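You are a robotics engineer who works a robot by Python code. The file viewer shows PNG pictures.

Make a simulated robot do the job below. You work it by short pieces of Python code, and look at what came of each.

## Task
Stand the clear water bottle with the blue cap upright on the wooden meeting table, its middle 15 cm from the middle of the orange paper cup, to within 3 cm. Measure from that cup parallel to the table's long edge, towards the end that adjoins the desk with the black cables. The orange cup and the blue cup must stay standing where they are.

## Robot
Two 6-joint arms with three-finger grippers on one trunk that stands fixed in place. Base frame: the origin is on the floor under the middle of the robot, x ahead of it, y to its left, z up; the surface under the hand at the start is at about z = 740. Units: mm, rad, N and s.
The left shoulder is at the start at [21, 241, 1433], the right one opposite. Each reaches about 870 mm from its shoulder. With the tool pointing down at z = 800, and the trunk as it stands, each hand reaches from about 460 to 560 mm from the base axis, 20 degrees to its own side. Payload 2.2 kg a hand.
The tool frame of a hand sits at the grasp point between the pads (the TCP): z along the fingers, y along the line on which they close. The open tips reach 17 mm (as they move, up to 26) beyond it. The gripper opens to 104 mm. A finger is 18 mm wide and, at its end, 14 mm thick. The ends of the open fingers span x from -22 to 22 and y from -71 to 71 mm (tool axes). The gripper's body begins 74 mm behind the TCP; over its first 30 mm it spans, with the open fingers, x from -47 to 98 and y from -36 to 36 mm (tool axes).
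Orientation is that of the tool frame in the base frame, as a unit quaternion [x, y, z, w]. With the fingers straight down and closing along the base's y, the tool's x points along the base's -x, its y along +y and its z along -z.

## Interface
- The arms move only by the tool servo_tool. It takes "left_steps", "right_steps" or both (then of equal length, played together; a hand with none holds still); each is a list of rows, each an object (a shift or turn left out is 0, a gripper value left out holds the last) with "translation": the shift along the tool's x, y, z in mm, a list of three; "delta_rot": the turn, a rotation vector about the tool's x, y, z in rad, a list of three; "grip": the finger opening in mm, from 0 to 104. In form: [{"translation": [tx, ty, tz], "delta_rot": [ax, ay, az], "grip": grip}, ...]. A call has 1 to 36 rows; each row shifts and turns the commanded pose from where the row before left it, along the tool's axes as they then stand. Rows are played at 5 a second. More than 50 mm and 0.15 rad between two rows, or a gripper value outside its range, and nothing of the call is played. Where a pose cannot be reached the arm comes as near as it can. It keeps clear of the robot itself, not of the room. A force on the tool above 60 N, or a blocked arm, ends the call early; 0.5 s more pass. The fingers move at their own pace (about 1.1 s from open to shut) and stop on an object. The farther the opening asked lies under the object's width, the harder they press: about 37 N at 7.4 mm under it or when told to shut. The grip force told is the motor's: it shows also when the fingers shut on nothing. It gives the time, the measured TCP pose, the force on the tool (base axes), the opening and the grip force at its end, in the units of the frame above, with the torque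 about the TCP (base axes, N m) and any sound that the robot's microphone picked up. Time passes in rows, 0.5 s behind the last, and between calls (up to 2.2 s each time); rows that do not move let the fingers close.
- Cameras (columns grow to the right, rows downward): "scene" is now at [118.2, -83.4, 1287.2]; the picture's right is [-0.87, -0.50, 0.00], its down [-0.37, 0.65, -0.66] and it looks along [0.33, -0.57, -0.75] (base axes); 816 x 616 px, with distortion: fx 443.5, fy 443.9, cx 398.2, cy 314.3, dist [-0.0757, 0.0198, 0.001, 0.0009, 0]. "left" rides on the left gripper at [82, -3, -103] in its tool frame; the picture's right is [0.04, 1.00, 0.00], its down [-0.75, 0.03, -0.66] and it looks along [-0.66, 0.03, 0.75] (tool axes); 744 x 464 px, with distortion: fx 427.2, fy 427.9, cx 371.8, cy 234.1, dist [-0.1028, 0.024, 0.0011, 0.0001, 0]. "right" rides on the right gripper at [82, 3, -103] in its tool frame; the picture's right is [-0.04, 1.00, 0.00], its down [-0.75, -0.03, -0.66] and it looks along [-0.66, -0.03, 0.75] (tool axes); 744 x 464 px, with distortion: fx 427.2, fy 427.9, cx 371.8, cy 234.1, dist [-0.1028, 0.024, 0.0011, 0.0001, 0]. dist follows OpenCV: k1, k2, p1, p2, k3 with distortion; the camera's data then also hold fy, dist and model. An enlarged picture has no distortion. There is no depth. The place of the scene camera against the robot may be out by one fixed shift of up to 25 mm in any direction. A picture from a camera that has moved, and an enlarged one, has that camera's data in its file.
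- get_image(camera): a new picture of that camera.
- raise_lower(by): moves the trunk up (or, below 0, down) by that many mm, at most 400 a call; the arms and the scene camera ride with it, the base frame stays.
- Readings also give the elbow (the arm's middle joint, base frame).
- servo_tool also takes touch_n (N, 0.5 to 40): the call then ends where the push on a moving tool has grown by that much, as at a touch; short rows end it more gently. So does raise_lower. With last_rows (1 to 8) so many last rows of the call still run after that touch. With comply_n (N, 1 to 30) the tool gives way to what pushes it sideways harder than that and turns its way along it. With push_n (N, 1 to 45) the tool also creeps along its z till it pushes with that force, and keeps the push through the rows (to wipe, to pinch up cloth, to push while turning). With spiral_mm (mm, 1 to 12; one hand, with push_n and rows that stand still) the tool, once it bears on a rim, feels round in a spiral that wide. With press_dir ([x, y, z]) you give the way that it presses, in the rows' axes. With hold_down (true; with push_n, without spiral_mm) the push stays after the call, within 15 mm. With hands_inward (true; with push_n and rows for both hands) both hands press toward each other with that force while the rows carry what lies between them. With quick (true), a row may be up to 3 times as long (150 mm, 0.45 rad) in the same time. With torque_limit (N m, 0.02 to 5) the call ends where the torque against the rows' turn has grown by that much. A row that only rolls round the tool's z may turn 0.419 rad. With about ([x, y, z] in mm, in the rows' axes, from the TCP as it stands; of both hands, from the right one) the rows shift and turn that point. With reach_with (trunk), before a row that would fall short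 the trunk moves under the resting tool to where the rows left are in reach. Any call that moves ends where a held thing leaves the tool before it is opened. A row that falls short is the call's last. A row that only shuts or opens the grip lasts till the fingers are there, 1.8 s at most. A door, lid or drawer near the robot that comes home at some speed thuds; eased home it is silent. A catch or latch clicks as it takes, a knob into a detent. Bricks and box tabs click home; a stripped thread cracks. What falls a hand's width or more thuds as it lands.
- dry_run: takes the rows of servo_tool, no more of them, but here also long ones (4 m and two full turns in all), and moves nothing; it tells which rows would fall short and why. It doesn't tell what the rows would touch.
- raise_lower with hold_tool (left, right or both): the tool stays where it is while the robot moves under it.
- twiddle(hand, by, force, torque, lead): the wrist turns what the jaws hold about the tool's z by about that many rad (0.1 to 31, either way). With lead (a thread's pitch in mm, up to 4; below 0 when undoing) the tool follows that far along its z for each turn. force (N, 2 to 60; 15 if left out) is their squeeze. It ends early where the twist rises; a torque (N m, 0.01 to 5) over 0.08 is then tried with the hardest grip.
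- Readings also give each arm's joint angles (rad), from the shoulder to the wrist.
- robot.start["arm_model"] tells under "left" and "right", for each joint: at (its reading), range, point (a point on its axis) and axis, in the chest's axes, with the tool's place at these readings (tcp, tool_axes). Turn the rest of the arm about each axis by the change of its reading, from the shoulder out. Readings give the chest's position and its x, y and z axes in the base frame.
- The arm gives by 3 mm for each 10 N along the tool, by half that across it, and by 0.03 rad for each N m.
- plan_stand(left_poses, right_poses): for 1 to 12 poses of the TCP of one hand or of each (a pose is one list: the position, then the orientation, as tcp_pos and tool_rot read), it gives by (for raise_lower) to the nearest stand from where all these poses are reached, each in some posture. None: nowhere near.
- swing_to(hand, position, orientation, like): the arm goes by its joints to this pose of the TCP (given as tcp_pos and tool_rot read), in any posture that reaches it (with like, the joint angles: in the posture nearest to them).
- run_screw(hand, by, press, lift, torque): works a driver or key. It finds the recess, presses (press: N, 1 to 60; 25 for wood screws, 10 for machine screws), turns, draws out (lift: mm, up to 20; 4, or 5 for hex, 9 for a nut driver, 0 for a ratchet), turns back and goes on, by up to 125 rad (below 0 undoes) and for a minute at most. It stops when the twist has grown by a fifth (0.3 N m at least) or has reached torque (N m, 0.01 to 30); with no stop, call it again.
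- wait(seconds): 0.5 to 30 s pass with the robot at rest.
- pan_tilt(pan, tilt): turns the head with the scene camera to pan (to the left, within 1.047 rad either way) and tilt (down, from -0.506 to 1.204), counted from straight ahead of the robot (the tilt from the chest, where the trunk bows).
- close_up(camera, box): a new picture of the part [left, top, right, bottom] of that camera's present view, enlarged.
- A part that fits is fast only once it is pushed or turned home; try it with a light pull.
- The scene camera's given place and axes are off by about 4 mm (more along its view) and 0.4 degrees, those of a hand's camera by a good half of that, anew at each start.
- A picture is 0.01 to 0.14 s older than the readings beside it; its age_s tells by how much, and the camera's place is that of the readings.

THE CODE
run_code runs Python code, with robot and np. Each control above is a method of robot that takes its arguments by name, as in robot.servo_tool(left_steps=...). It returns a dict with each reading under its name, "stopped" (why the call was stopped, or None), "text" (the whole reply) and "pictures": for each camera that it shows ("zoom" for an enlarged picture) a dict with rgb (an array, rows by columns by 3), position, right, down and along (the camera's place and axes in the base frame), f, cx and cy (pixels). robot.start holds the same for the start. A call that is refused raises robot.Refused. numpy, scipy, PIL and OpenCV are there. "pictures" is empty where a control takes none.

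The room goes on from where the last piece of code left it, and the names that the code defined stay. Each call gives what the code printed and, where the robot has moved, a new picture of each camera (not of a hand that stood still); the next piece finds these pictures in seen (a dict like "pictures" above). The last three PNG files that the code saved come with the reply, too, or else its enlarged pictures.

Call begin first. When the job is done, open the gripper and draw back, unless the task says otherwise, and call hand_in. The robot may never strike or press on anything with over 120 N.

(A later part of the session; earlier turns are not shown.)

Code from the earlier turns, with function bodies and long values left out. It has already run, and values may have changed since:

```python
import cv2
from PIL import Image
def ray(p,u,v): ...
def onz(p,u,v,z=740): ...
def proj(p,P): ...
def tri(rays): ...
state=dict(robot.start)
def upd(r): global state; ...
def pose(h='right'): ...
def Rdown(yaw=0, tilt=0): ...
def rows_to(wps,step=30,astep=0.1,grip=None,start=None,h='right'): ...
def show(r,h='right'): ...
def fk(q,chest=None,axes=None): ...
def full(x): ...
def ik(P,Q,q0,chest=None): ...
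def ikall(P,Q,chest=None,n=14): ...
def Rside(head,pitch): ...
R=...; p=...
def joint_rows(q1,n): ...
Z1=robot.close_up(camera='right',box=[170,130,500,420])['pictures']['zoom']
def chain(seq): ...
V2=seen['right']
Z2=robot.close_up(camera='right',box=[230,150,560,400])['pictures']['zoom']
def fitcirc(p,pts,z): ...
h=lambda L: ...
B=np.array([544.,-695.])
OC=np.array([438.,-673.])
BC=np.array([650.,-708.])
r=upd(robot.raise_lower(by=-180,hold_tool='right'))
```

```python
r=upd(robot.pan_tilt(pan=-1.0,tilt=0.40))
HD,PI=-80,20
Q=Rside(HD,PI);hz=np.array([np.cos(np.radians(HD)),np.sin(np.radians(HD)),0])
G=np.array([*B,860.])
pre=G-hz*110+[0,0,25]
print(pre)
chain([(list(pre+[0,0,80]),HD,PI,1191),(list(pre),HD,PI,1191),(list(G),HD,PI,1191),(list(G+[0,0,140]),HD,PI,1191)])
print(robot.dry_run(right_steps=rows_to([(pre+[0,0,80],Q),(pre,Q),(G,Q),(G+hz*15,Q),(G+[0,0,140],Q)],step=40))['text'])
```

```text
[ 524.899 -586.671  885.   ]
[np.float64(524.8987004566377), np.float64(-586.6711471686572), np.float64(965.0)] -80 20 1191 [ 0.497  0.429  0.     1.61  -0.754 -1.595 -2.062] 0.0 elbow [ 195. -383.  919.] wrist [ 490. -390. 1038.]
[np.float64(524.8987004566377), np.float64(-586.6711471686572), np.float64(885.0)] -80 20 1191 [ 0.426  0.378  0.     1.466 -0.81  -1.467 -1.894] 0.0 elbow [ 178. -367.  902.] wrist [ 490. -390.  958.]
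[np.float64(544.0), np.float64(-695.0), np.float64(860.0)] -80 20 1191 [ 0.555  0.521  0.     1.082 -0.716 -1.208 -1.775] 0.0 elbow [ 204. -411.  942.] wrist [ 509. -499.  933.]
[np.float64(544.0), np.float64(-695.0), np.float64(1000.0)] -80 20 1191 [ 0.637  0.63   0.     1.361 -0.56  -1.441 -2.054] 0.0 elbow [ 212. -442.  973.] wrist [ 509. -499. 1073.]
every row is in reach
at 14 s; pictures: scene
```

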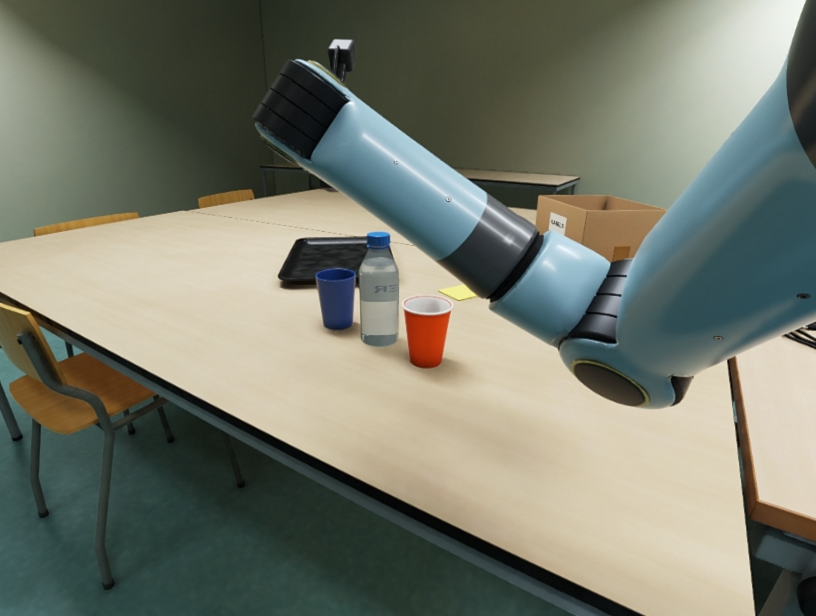

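```python
S2=seen['scene']
r=upd(robot.servo_tool(right_steps=rows_to([(pre+[0,0,80],Q),(pre,Q)],step=14,astep=0.05,grip=92)));show(r)
V3=r['pictures']['right'] if 'right' in r['pictures'] else None
```

```text
stopped None
  tcp_pos [524.0, -586.0, 885.8]
  tool_rot [0.628, -0.525, 0.439, 0.37]
  wrist_force [0.0, 0.4, 0.7]
  torque [-0.04, 0.02, 0.01]
  grip_width 92.1
  grip_force 0.0
  joint angles [0.417, 0.382, 0.0, 1.485, -0.806, -1.475, -1.902]
  elbow [174.6, -371.5, 900.2]
 chest [16.9, 0.5, 1191.1] t 16.8
at 17 s; pictures: scene, right
```

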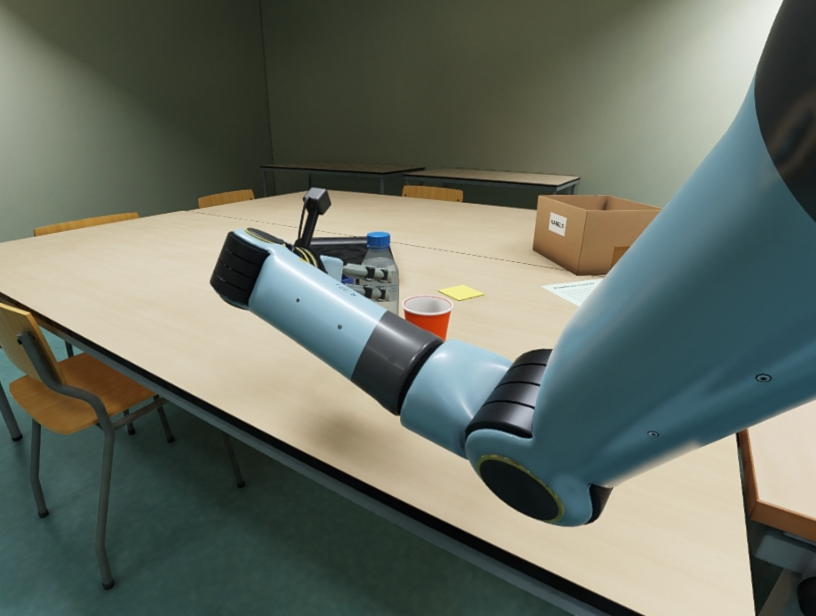

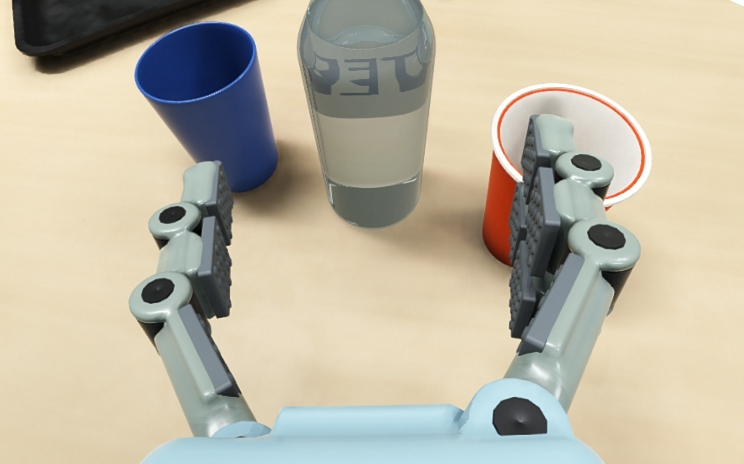

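```python
def circ(c,rad,z,n=60):
    a=np.linspace(0,2*np.pi,n);return np.c_[c[0]+rad*np.cos(a),c[1]+rad*np.sin(a),np.full(n,z)]
def overlay(p,cs,name,k=2):
    im=cv2.resize(p['rgb'],None,fx=k,fy=k,interpolation=cv2.INTER_CUBIC)
    for c in cs:
        for u,v in proj(p,circ(*c)): cv2.circle(im,(int(u*k+k/2),int(v*k+k/2)),1,(0,255,0),-1)
    Image.fromarray(im).save(name)
overlay(V3,[(B,34,741),(B,34,870),(OC,40,840),(OC,28,741),(BC,37,840),(BC,28,741)],'ov.png')
p,R=pose()
def ontool(pic,u,v,x):
    o,d=ray(pic,u,v);o=R.inv().apply(o-p);d=R.inv().apply(d);return o+d*(x-o[0])/d[0]
for u,v,x in [(641,248,22),(614,170,22),(574,125,22),(533,116,22),(128,297,9),(148,222,9),(184,170,9),(219,162,9)]: print((u,v),ontool(V3,u,v,x))
print('orange in tool at grasp',Q.inv().apply(np.array([*OC,840])-G),'blue',Q.inv().apply(np.array([*BC,840])-G))
```

```text
Traceback (most recent call last):
  File "code17", line 9, in <module>
    overlay(V3,[(B,34,741),(B,34,870),(OC,40,840),(OC,28,741),(BC,37,840),(BC,28,741)],'ov.png')
    ~~~~~~~^^^^^^^^^^^^^^^^^^^^^^^^^^^^^^^^^^^^^^^^^^^^^^^^^^^^^^^^^^^^^^^^^^^^^^^^^^^^^^^^^^^^^
  File "code17", line 5, in overlay
    im=cv2.resize(p['rgb'],None,fx=k,fy=k,interpolation=cv2.INTER_CUBIC)
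                  ~^^^^^^^
TypeError: 'NoneType' object is not subscriptable
at 17 s; pictures: none, as the robot has not moved
```

```python
V3=seen['right']
overlay(V3,[(B,34,741),(B,34,870),(OC,40,840),(OC,28,741),(BC,37,840),(BC,28,741)],'ov.png')
p,R=pose()
def ontool(pic,u,v,x):
    o,d=ray(pic,u,v);o=R.inv().apply(o-p);d=R.inv().apply(d);return o+d*(x-o[0])/d[0]
for u,v,x in [(641,248,22),(614,170,22),(574,125,22),(533,116,22),(128,297,9),(148,222,9),(184,170,9),(219,162,9)]: print((u,v),ontool(V3,u,v,x))
print('orange in tool at grasp',Q.inv().apply(np.array([*OC,840])-G),'blue',Q.inv().apply(np.array([*BC,840])-G))
```

```text
(641, 248) [ 22.     57.288 -40.1  ]
(614, 170) [ 22.     64.352 -10.464]
(574, 125) [22.    62.919 14.969]
(533, 116) [22.    51.974 21.505]
(128, 297) [  9.    -58.291 -38.441]
(148, 222) [  9.    -64.861  -9.876]
(184, 170) [  9.    -63.426  17.671]
(219, 162) [  9.    -52.262  21.756]
orange in tool at grasp [-32.499 100.569 -30.815] blue [  -8.12  -102.132   36.167]
at 17 s; pictures: ov.png
```

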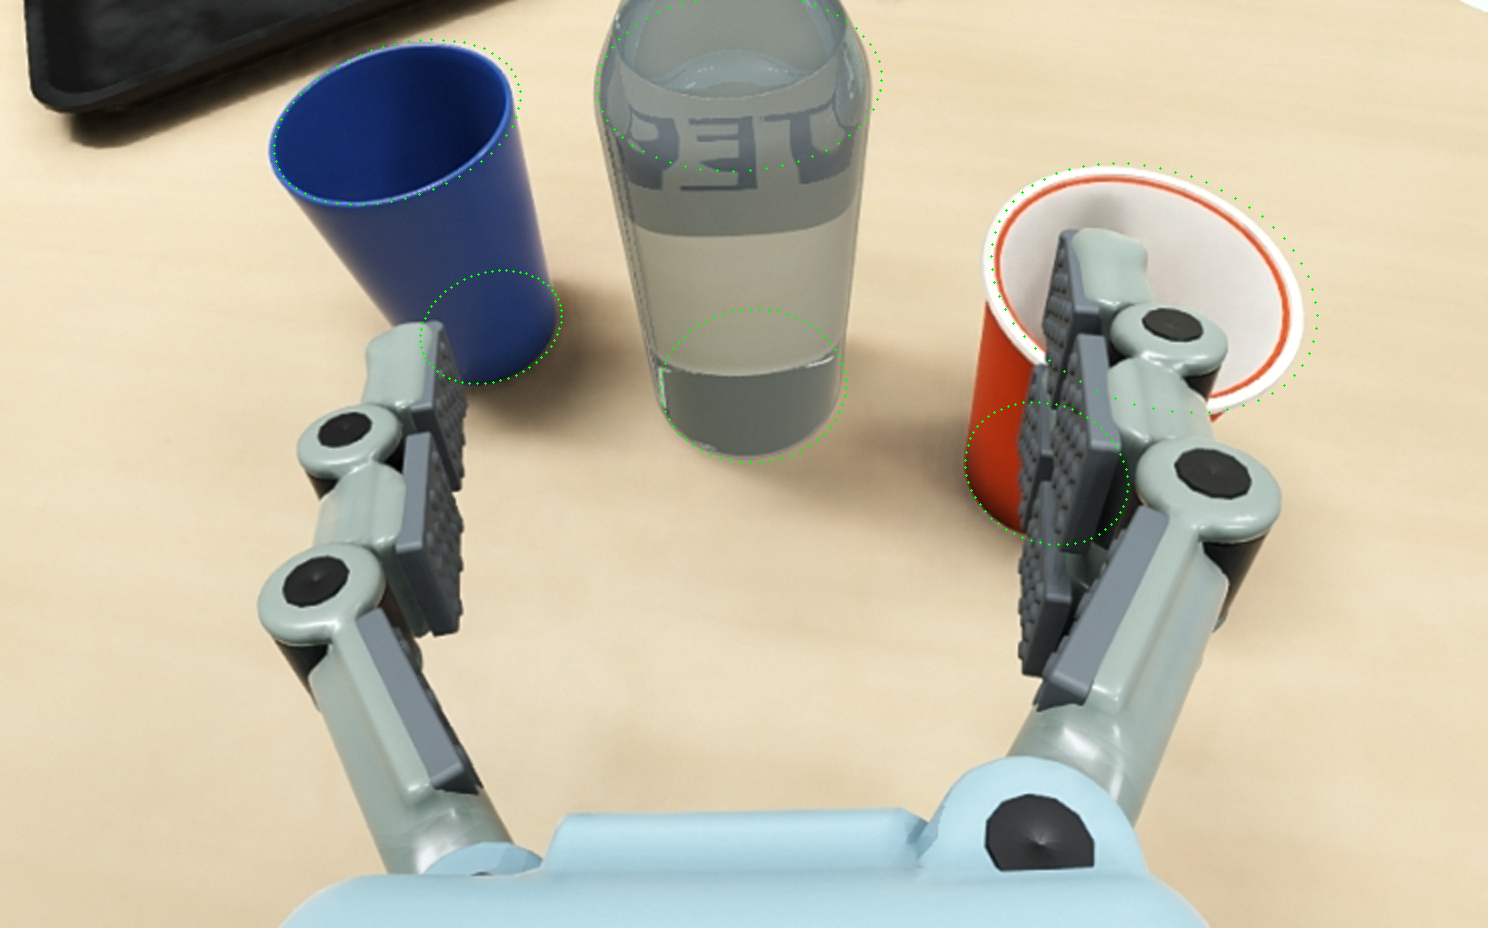

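```python
B=np.array([545.2,-695.]);G=np.array([*B,857.])
mid=G-hz*40+[0,0,12]
r=upd(robot.servo_tool(right_steps=rows_to([(mid,Q)],step=8,grip=86)));show(r)
```

```text
stopped None
  tcp_pos [538.7, -656.0, 868.1]
  tool_rot [0.629, -0.525, 0.439, 0.369]
  wrist_force [0.4, -0.6, -0.2]
  torque [0.02, 0.02, 0.01]
  grip_width 85.8
  grip_force 0.0
  joint angles [0.492, 0.48, 0.0, 1.246, -0.73, -1.318, -1.82]
  elbow [192.3, -398.8, 925.2]
 chest [17.0, 0.5, 1191.1] t 19.6
at 20 s; pictures: scene, right
```

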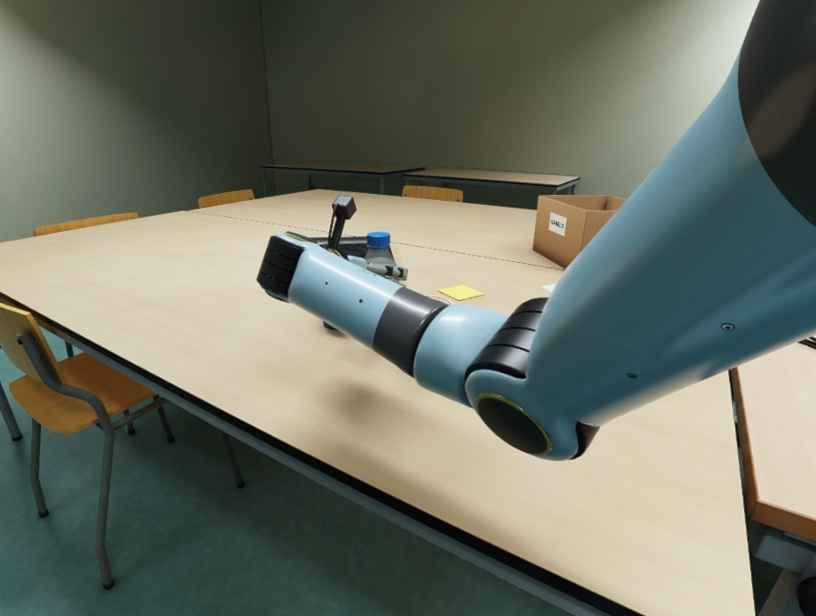

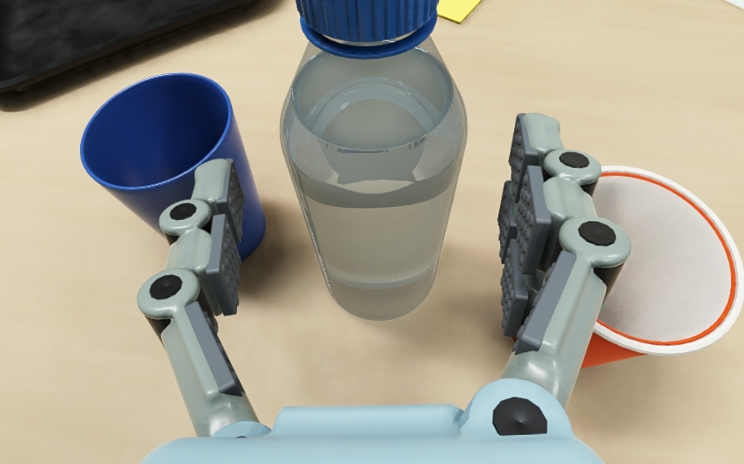

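```python
r=upd(robot.servo_tool(right_steps=rows_to([(G,Q)],step=5),touch_n=4));show(r)
```

```text
stopped None
  tcp_pos [543.2, -694.8, 857.1]
  tool_rot [0.628, -0.527, 0.44, 0.366]
  wrist_force [0.3, 0.4, 0.4]
  torque [-0.02, -0.01, 0.0]
  grip_width 85.8
  grip_force 0.0
  joint angles [0.548, 0.522, 0.0, 1.091, -0.71, -1.208, -1.773]
  elbow [203.0, -412.5, 939.9]
 chest [17.0, 0.5, 1191.1] t 22.2
at 22 s; pictures: scene, right
```

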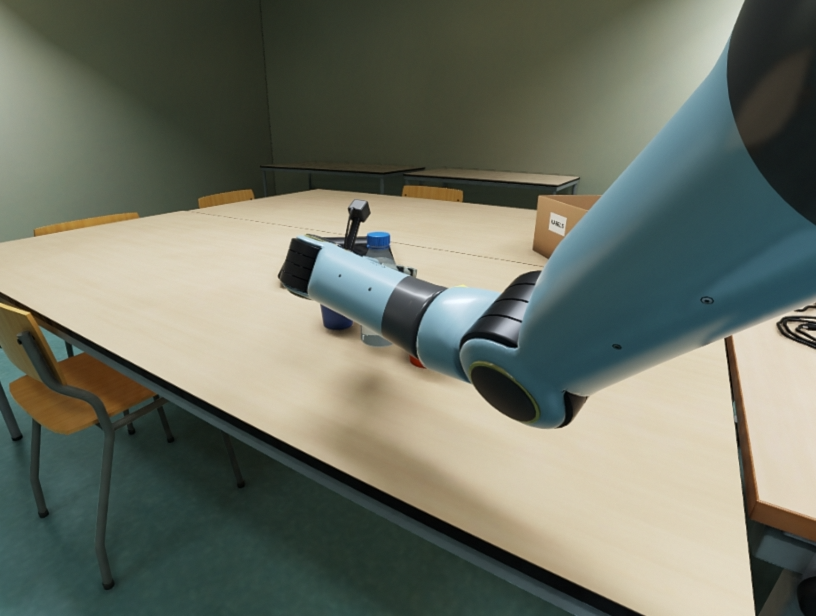

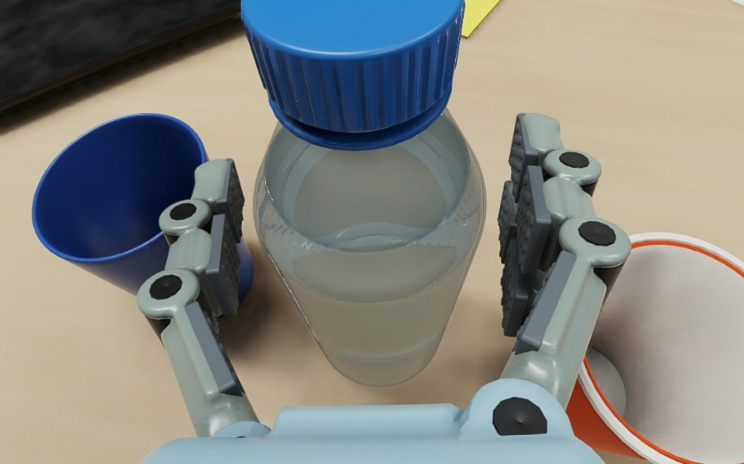

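```python
r=upd(robot.servo_tool(right_steps=[{'grip':g} for g in (80,75,70,66,62)]+[{},{}]));show(r)
```

```text
stopped None
  tcp_pos [544.4, -694.8, 856.3]
  tool_rot [0.628, -0.527, 0.44, 0.367]
  wrist_force [0.1, 0.1, 2.3]
  torque [-0.01, 0.03, -0.02]
  grip_width 67.1
  grip_force 20.7
  joint angles [0.548, 0.52, 0.0, 1.089, -0.712, -1.21, -1.773]
  elbow [203.0, -412.5, 939.9]
 chest [16.7, 0.7, 1191.1] t 24.7
at 25 s; pictures: scene, right
```

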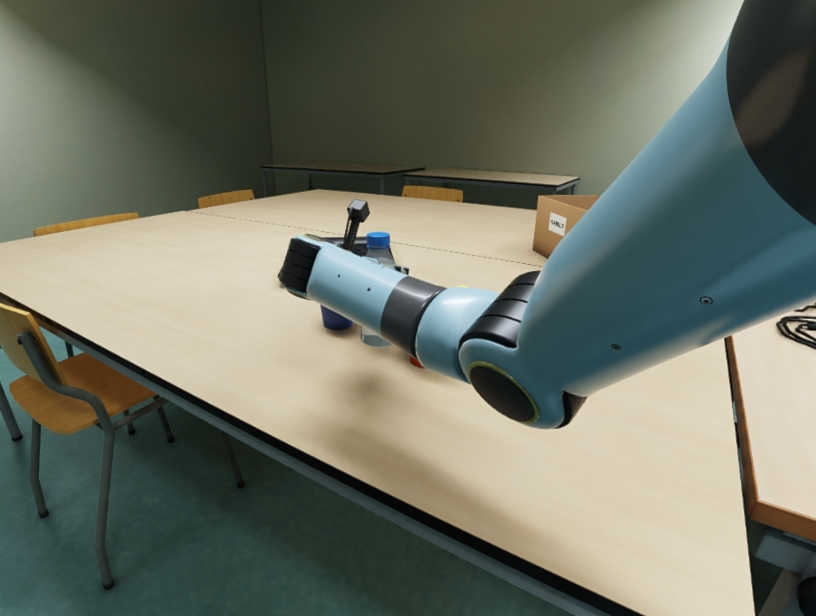

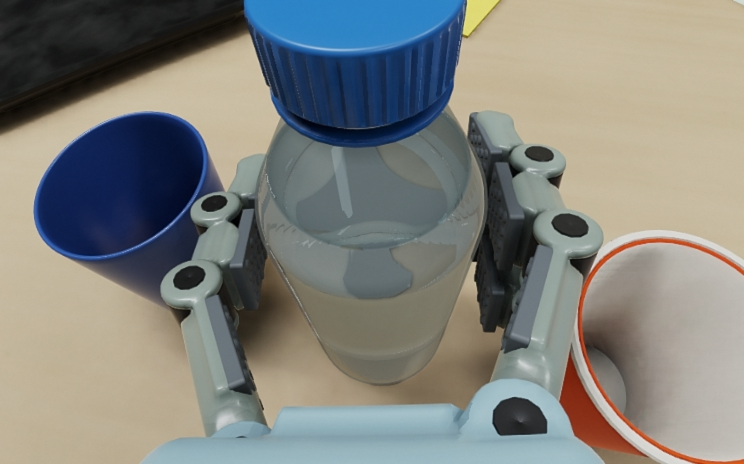

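```python
VG=seen['right']
pg,Rg=pose()
r=upd(robot.servo_tool(right_steps=[{'grip':58.8},{}]+rows_to([(pg+[0,0,20],None)],step=4)+[{},{},{}]));show(r)
```

```text
stopped None
  tcp_pos [543.5, -694.5, 876.5]
  tool_rot [0.628, -0.528, 0.439, 0.366]
  wrist_force [0.1, 0.3, -5.3]
  torque [-0.02, 0.03, -0.03]
  grip_width 67.1
  grip_force 35.5
  joint angles [0.545, 0.539, 0.0, 1.154, -0.679, -1.251, -1.82]
  elbow [200.2, -415.7, 942.1]
 chest [17.3, 0.1, 1191.0] t 27.1
at 27 s; pictures: scene, right
```

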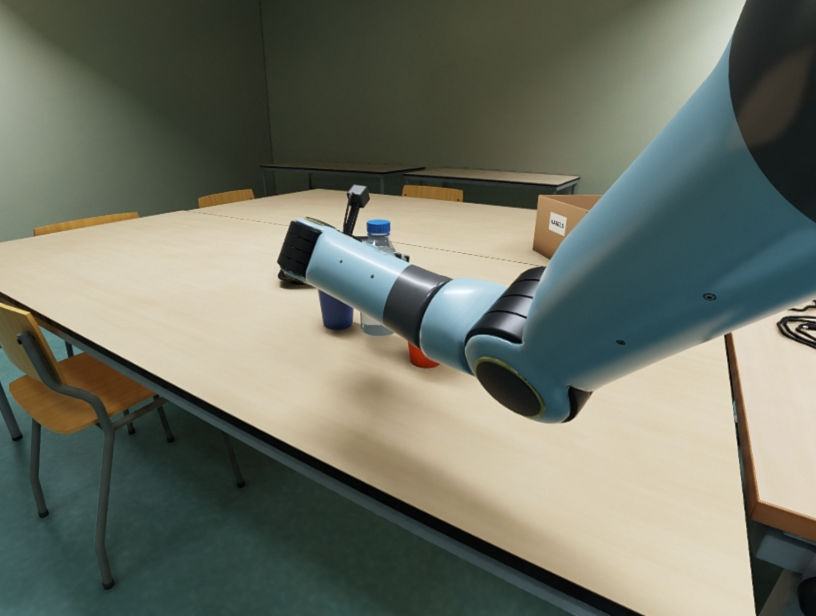

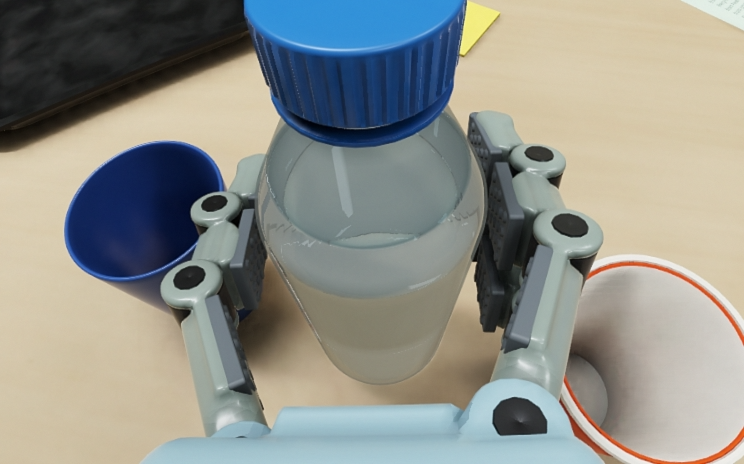

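```python
r=upd(robot.servo_tool(right_steps=rows_to([(pg+[0,0,50],None)],step=10)))
r=upd(robot.raise_lower(by=120));show(r)
T=OC+[-150,0]
p,R=pose()
cz=state['chest position'][2]
chain([([420,-685,p[2]],-80,20,cz),([*T,p[2]],-80,20,cz),([*T,960],-80,20,cz),([*T,856],-80,20,cz),([T[0]-19,T[1]+108,890],-80,20,cz)])
print(robot.dry_run(right_steps=rows_to([([*T,p[2]],Rg),([*T,850],Rg),([T[0]-19,T[1]+108,890],Rg)],step=40))['text'])
```

```text
stopped None
  tcp_pos [546.1, -694.5, 1024.9]
  tool_rot [0.629, -0.528, 0.438, 0.366]
  wrist_force [0.4, -0.6, -5.5]
  torque [0.05, -0.03, -0.01]
  grip_width 67.1
  grip_force 35.5
  joint angles [0.56, 0.539, 0.0, 1.154, -0.674, -1.274, -1.878]
  elbow [204.5, -417.0, 1074.7]
 chest [6.1, -0.3, 1310.0] t 30.2
[420, -685, np.float64(1024.9)] -80 20 1310.0 [ 0.07   0.823  0.     1.683 -0.383 -1.529 -1.721] 0.0 elbow [  68. -493. 1078.] wrist [ 385. -489. 1097.]
[np.float64(288.0), np.float64(-673.0), np.float64(1024.9)] -80 20 1310.0 [-0.73   1.571  0.     2.032  0.14  -1.711 -0.812] 12.1 elbow [  48. -584. 1289.] wrist [ 265. -471. 1086.]
[np.float64(288.0), np.float64(-673.0), 960] -80 20 1310.0 [-0.527  1.107  0.     1.919 -0.232 -1.587 -1.173] 0.0 elbow [ -28. -548. 1163.] wrist [ 253. -477. 1033.]
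[np.float64(288.0), np.float64(-673.0), 856] -80 20 1310.0 [-0.343  0.708  0.     1.606 -0.582 -1.323 -1.298] 0.0 elbow [ -38. -464. 1055.] wrist [ 253. -477.  929.]
[np.float64(269.0), np.float64(-565.0), 890] -80 20 1310.0 [-0.422  0.517  0.     1.937 -0.757 -1.535 -1.458] 0.0 elbow [ -74. -411. 1027.] wrist [ 234. -369.  963.]
right hand would fall short: row 7 (row 7: the arm can't take that pose from this posture; short by 26.0 mm and 0.0 rad; another posture of the arm reaches the last pose; with reach_with the robot looks for a place from which the rows are in reach)
at 30 s; pictures: scene, right, left
```

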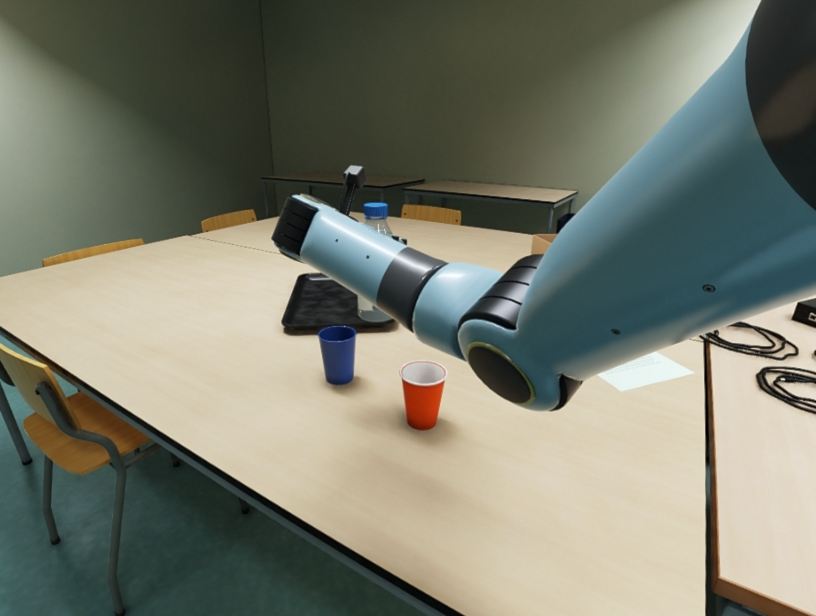

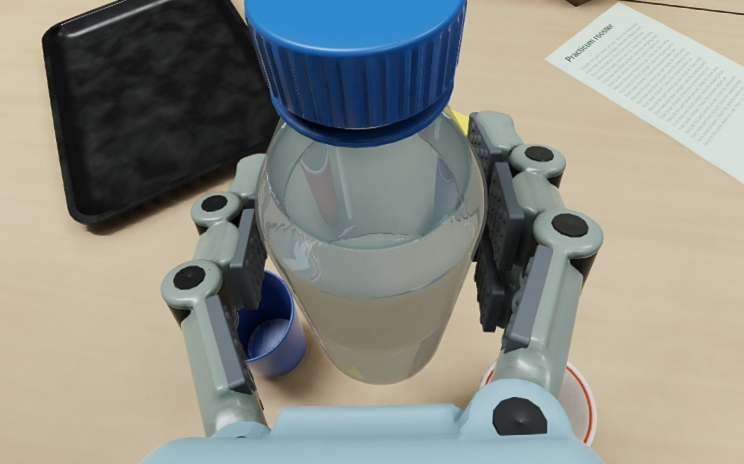

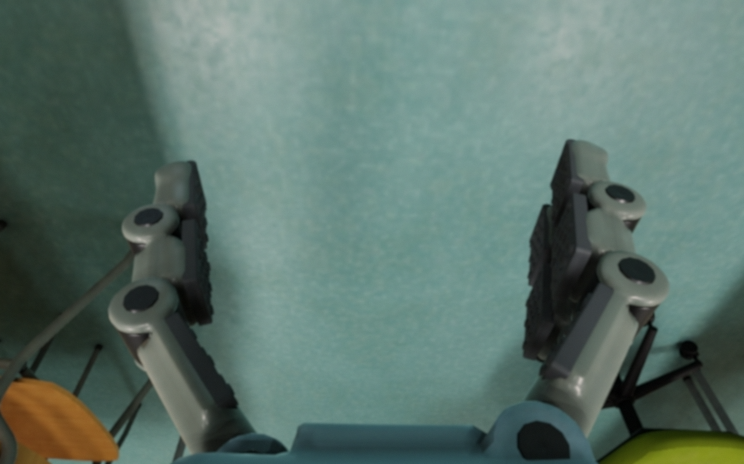

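```python
r=upd(robot.raise_lower(by=50))
rows=rows_to([([440,-682,1025],Rg),([335,-674,1005],Rg),([*T,960],Rg),([*T,890],Rg)],step=14)
print(len(rows));t=robot.dry_run(right_steps=rows)['text'];print(t)
if 'short' not in t:
    r=upd(robot.servo_tool(right_steps=rows+[{},{}]));show(r)
```

```text
27
every row is in reach
stopped None
  tcp_pos [286.7, -673.0, 891.3]
  tool_rot [0.625, -0.53, 0.44, 0.368]
  wrist_force [0.3, -0.4, -4.2]
  torque [0.0, -0.02, 0.0]
  grip_width 67.1
  grip_force 35.0
  joint angles [-0.328, 0.668, 0.0, 1.559, -0.625, -1.293, -1.286]
  elbow [-36.9, -455.9, 1094.8]
 chest [3.9, -1.5, 1358.3] t 37.2
at 37 s; pictures: scene, right, left
```

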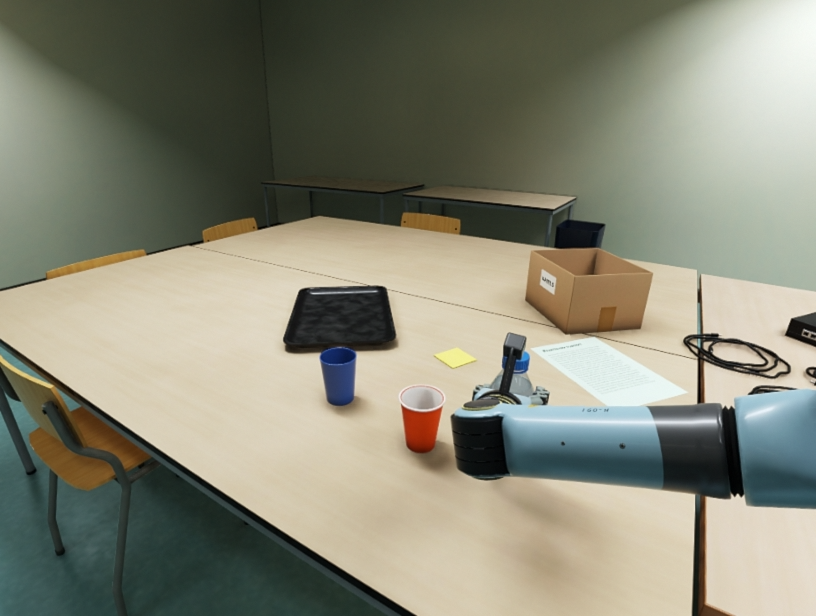

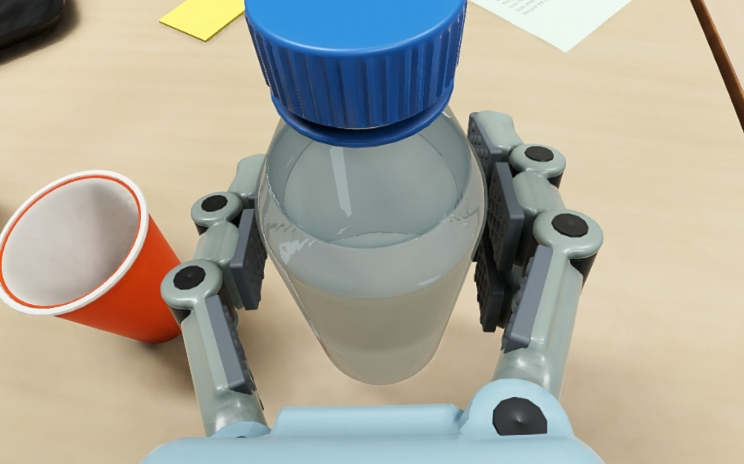

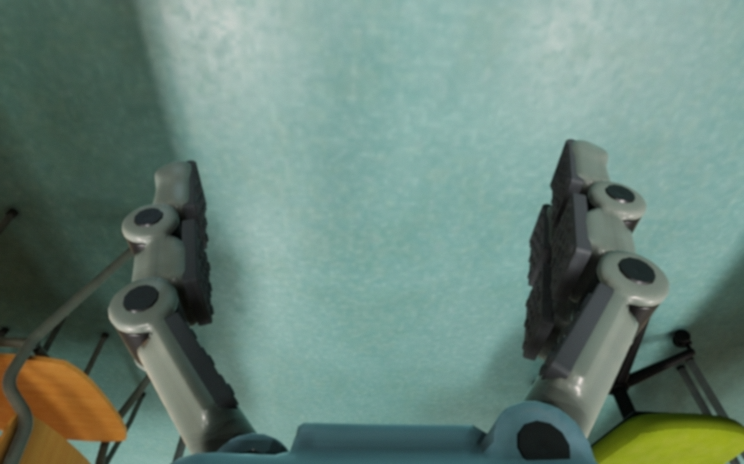

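```python
V4=seen['right']
print(fitcirc(V4,[(100,170),(140,190),(149,220),(120,278),(45,315),(8,303),(20,205),(60,178)],840))
r=upd(robot.servo_tool(right_steps=rows_to([([*T,866],Rg)],step=6)+[{},{}]));show(r)
p,R=pose()
r=upd(robot.servo_tool(right_steps=rows_to([([p[0],p[1],851],None)],step=1.2),touch_n=4));show(r);print(r['text'][:300])
r=upd(robot.wait(seconds=1));show(r)
```

```text
(array([ 437.129, -673.527]), np.float64(39.8), np.float64(0.61))
stopped None
  tcp_pos [287.7, -672.0, 866.3]
  tool_rot [0.628, -0.526, 0.44, 0.367]
  wrist_force [0.5, 0.5, -5.3]
  torque [0.01, -0.01, 0.01]
  grip_width 67.1
  grip_force 34.7
  joint angles [-0.29, 0.613, 0.0, 1.468, -0.686, -1.227, -1.272]
  elbow [-29.7, -436.9, 1079.1]
 chest [3.9, -1.4, 1358.3] t 38.7
stopped stopped in row 10 (right hand): the force on the tool changed by as much as was asked; the commanded pose now lies on the row's line, as far along as the tool got
  tcp_pos [287.3, -673.3, 856.3]
  tool_rot [0.628, -0.527, 0.439, 0.367]
  wrist_force [-1.4, -0.7, -2.2]
  torque [0.04, 0.03, 0.04]
  grip_width 67.1
  grip_force 34.9
  joint angles [-0.271, 0.595, 0.0, 1.424, -0.707, -1.199, -1.262]
  elbow [-27.8, -436.6, 1080.6]
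 chest [3.6, -1.0, 1358.2] t 41.3
time: 41.3
left_tcp_pos: [503.4, 242.4, 816.6]
left_tool_rot: [0.001, 1.0, 0.0, 0.0]
left_wrist_force: [-0.8, -0.3, -0.2]
left_torque: [0.01, 0.02, 0.0]
left_grip_width: 104.1
left_grip_force: 0.1
left_joint angles: [0.412, 0.002, 0.0, 1.182, 0.002, -1.585, 0.0]
left_elbow: [185.8, 242.8, 1051.2]
ri
stopped None
  tcp_pos [287.4, -673.4, 856.3]
  tool_rot [0.63, -0.526, 0.439, 0.366]
  wrist_force [-1.0, -0.9, -2.8]
  torque [0.03, 0.11, 0.01]
  grip_width 67.1
  grip_force 34.5
  joint angles [-0.271, 0.597, 0.0, 1.424, -0.705, -1.201, -1.264]
  elbow [-27.8, -436.6, 1080.6]
 chest [3.7, -1.1, 1358.3] t 42.3
at 42 s; pictures: scene, right
```

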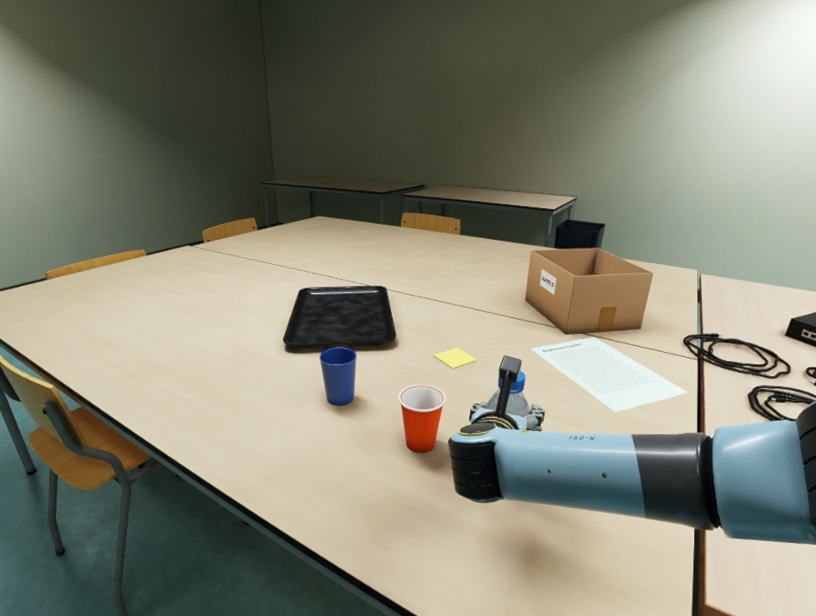

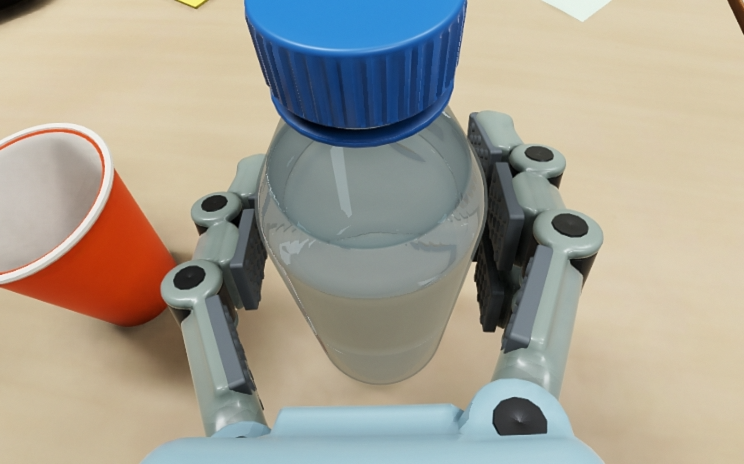

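```python
p,R=pose()
r=upd(robot.servo_tool(right_steps=rows_to([(p+[0,0,-0.7],None)])+[{},{},{}]));print(r['right_wrist_force'])
r=upd(robot.servo_tool(right_steps=[{'grip':g} for g in (63,67,71,76,84,94)]+[{},{}]));show(r)
```

```text
[0.5, -0.4, -2.2]
stopped None
  tcp_pos [288.7, -673.1, 855.3]
  tool_rot [0.627, -0.527, 0.441, 0.368]
  wrist_force [0.4, 0.4, -1.3]
  torque [0.03, -0.01, 0.0]
  grip_width 93.7
  grip_force 0.4
  joint angles [-0.267, 0.59, 0.0, 1.419, -0.717, -1.197, -1.257]
  elbow [-25.5, -432.5, 1072.9]
 chest [2.0, -0.2, 1357.1] t 45.8
at 46 s; pictures: scene, right
```

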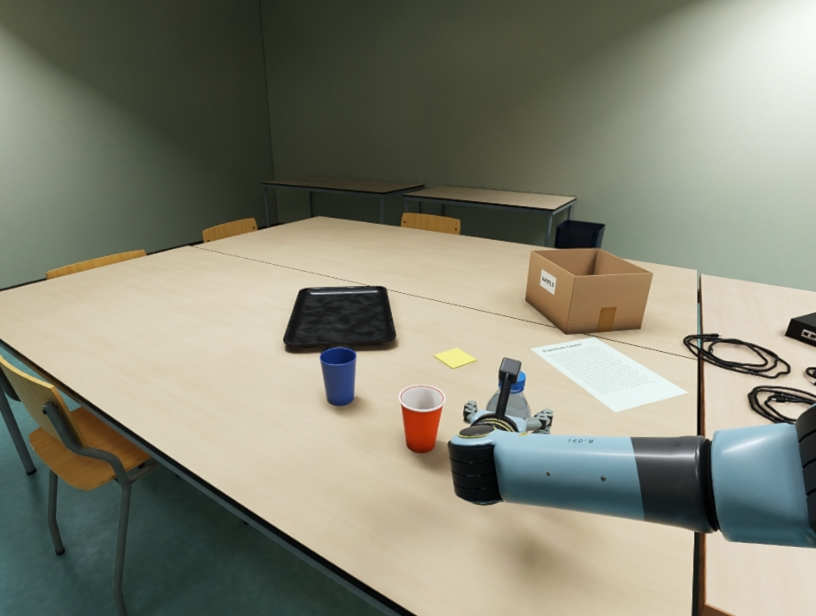

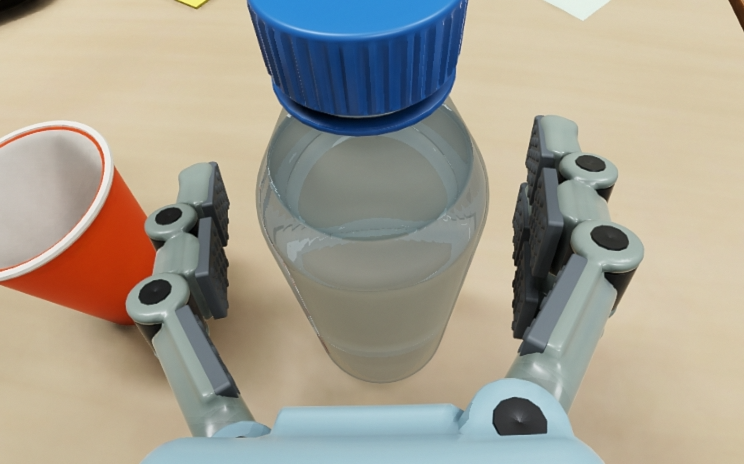

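```python
p,R=pose()
rows=rows_to([(p-hz*60+[0,0,20],None),(p-hz*110+[0,0,55],None)],step=10)
t=robot.dry_run(right_steps=rows)['text'];print(t)
if 'short' not in t:
    r=upd(robot.servo_tool(right_steps=rows));show(r)
```

```text
every row is in reach
stopped None
  tcp_pos [269.2, -563.5, 912.6]
  tool_rot [0.628, -0.527, 0.441, 0.367]
  wrist_force [-0.3, 1.0, -0.2]
  torque [0.02, -0.04, 0.03]
  grip_width 93.7
  grip_force 0.1
  joint angles [-0.405, 0.461, 0.0, 1.85, -0.81, -1.464, -1.431]
  elbow [-75.1, -394.6, 1066.1]
 chest [1.9, 0.1, 1357.1] t 49.0
at 49 s; pictures: scene, right
```

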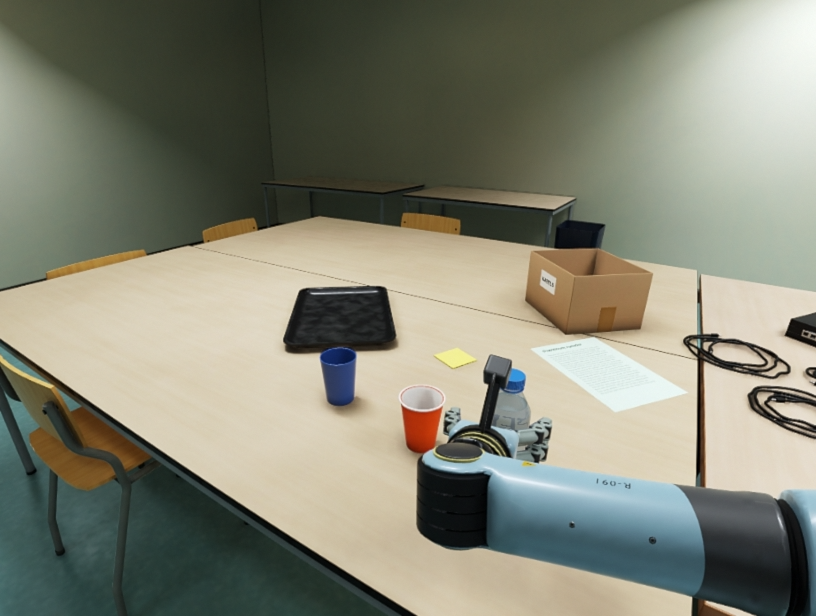

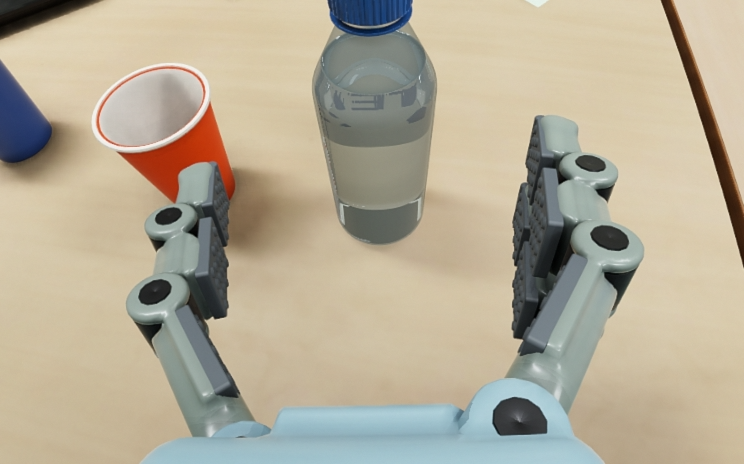

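```python
V5=seen['right']
print('bottle base',fitcirc(V5,[(337,215),(345,232),(360,242),(381,246),(402,240),(417,227),(423,210)],741))
r=upd(robot.raise_lower(by=110));show(r)
p,R=pose()
rows=rows_to([([350,-560,1060],None)],step=15,grip=104)
t=robot.dry_run(right_steps=rows)['text'];print(t)
if 'short' not in t:
    r=upd(robot.servo_tool(right_steps=rows));show(r)
r=upd(robot.pan_tilt(pan=-1.045,tilt=0.8))
V6=robot.get_image(camera='right')['pictures']['right']
overlay(V6,[(T,34,741),(T,19,931),(OC,40,840),(BC,37,840)],'ov2.png')
```

```text
bottle base (array([ 289.809, -673.286]), np.float64(34.1), np.float64(0.13))
stopped None
  tcp_pos [268.6, -563.1, 1020.8]
  tool_rot [0.627, -0.526, 0.441, 0.367]
  wrist_force [-0.5, 0.2, 0.2]
  torque [-0.02, -0.01, 0.03]
  grip_width 93.7
  grip_force 0.0
  joint angles [-0.408, 0.461, 0.0, 1.85, -0.808, -1.466, -1.436]
  elbow [-74.8, -392.7, 1172.9]
 chest [0.1, -0.2, 1464.9] t 50.9
every row is in reach
stopped None
  tcp_pos [351.0, -561.4, 1061.4]
  tool_rot [0.628, -0.526, 0.44, 0.368]
  wrist_force [-0.2, 0.2, -0.2]
  torque [-0.04, -0.02, -0.02]
  grip_width 104.0
  grip_force 0.1
  joint angles [-0.169, 0.422, 0.0, 1.794, -0.801, -1.501, -1.628]
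  elbow [-5.1, -381.0, 1154.4]
 chest [0.3, 0.1, 1465.0] t 52.6
at 54 s; pictures: scene, right, left, ov2.png
```

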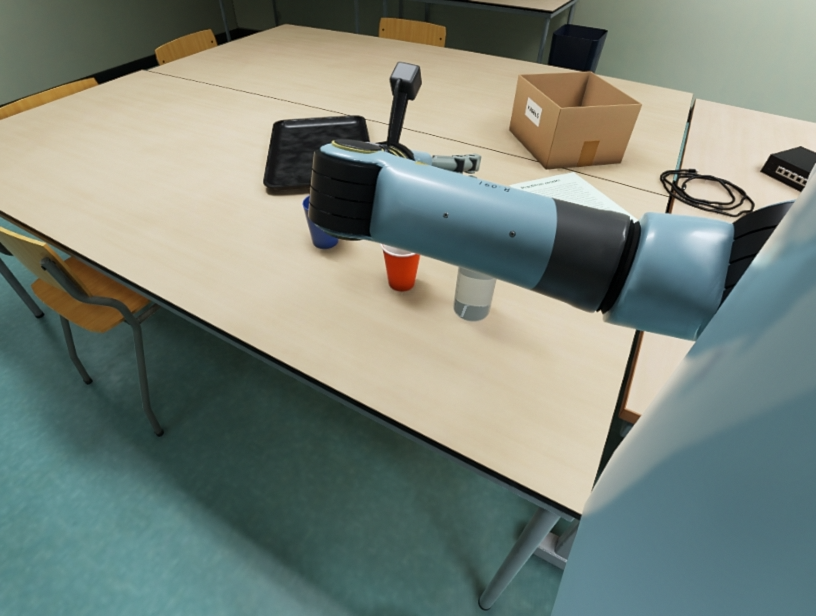

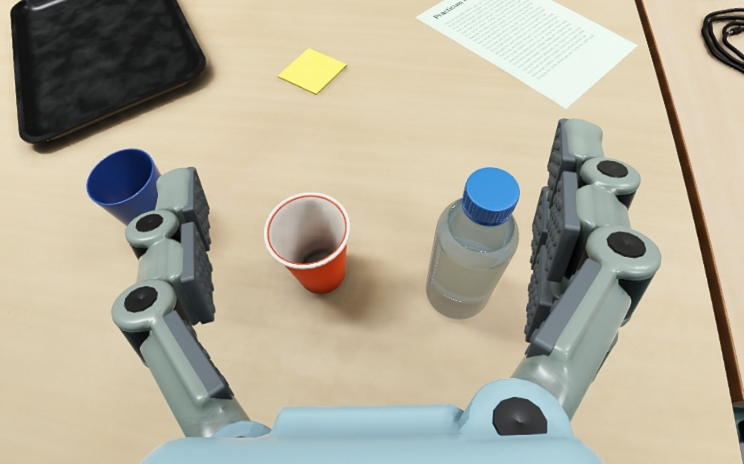

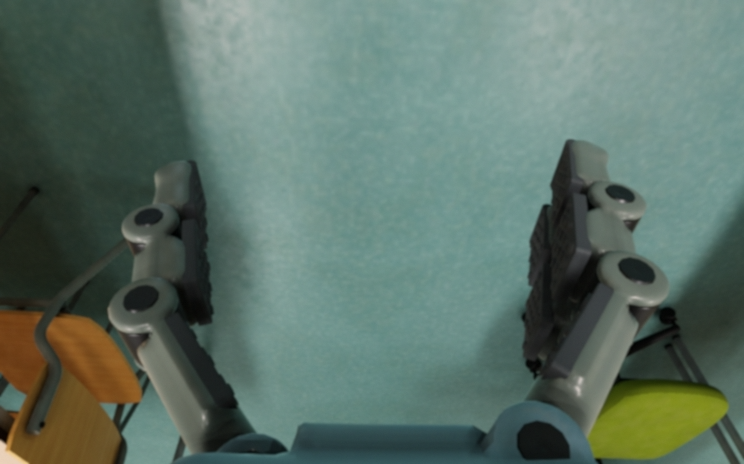

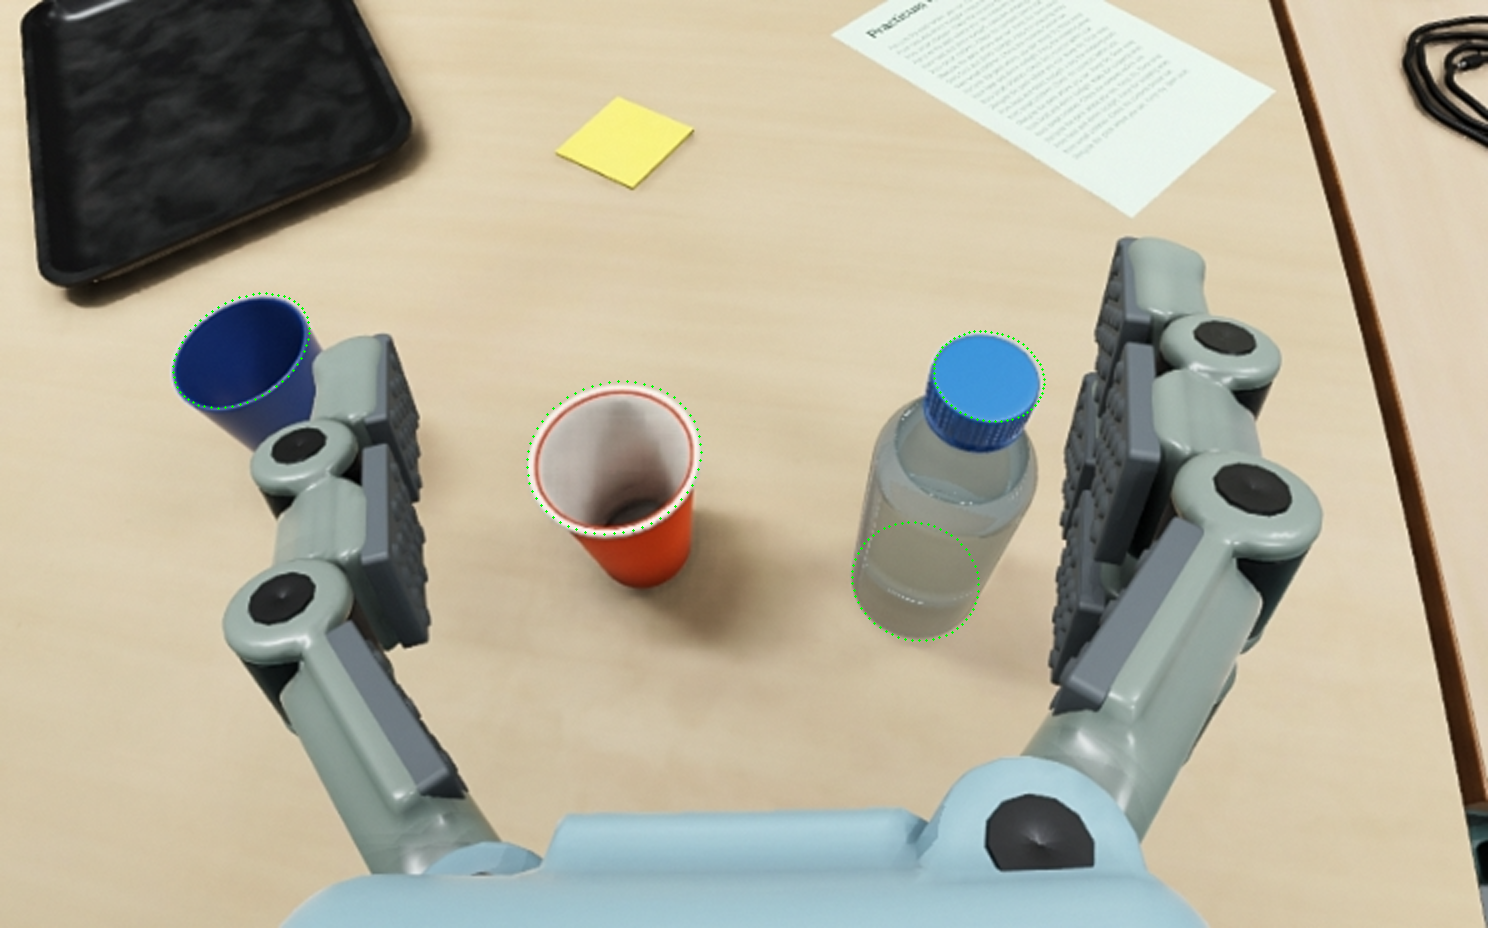

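Request:
hand_in()

```text
Handed in.
```

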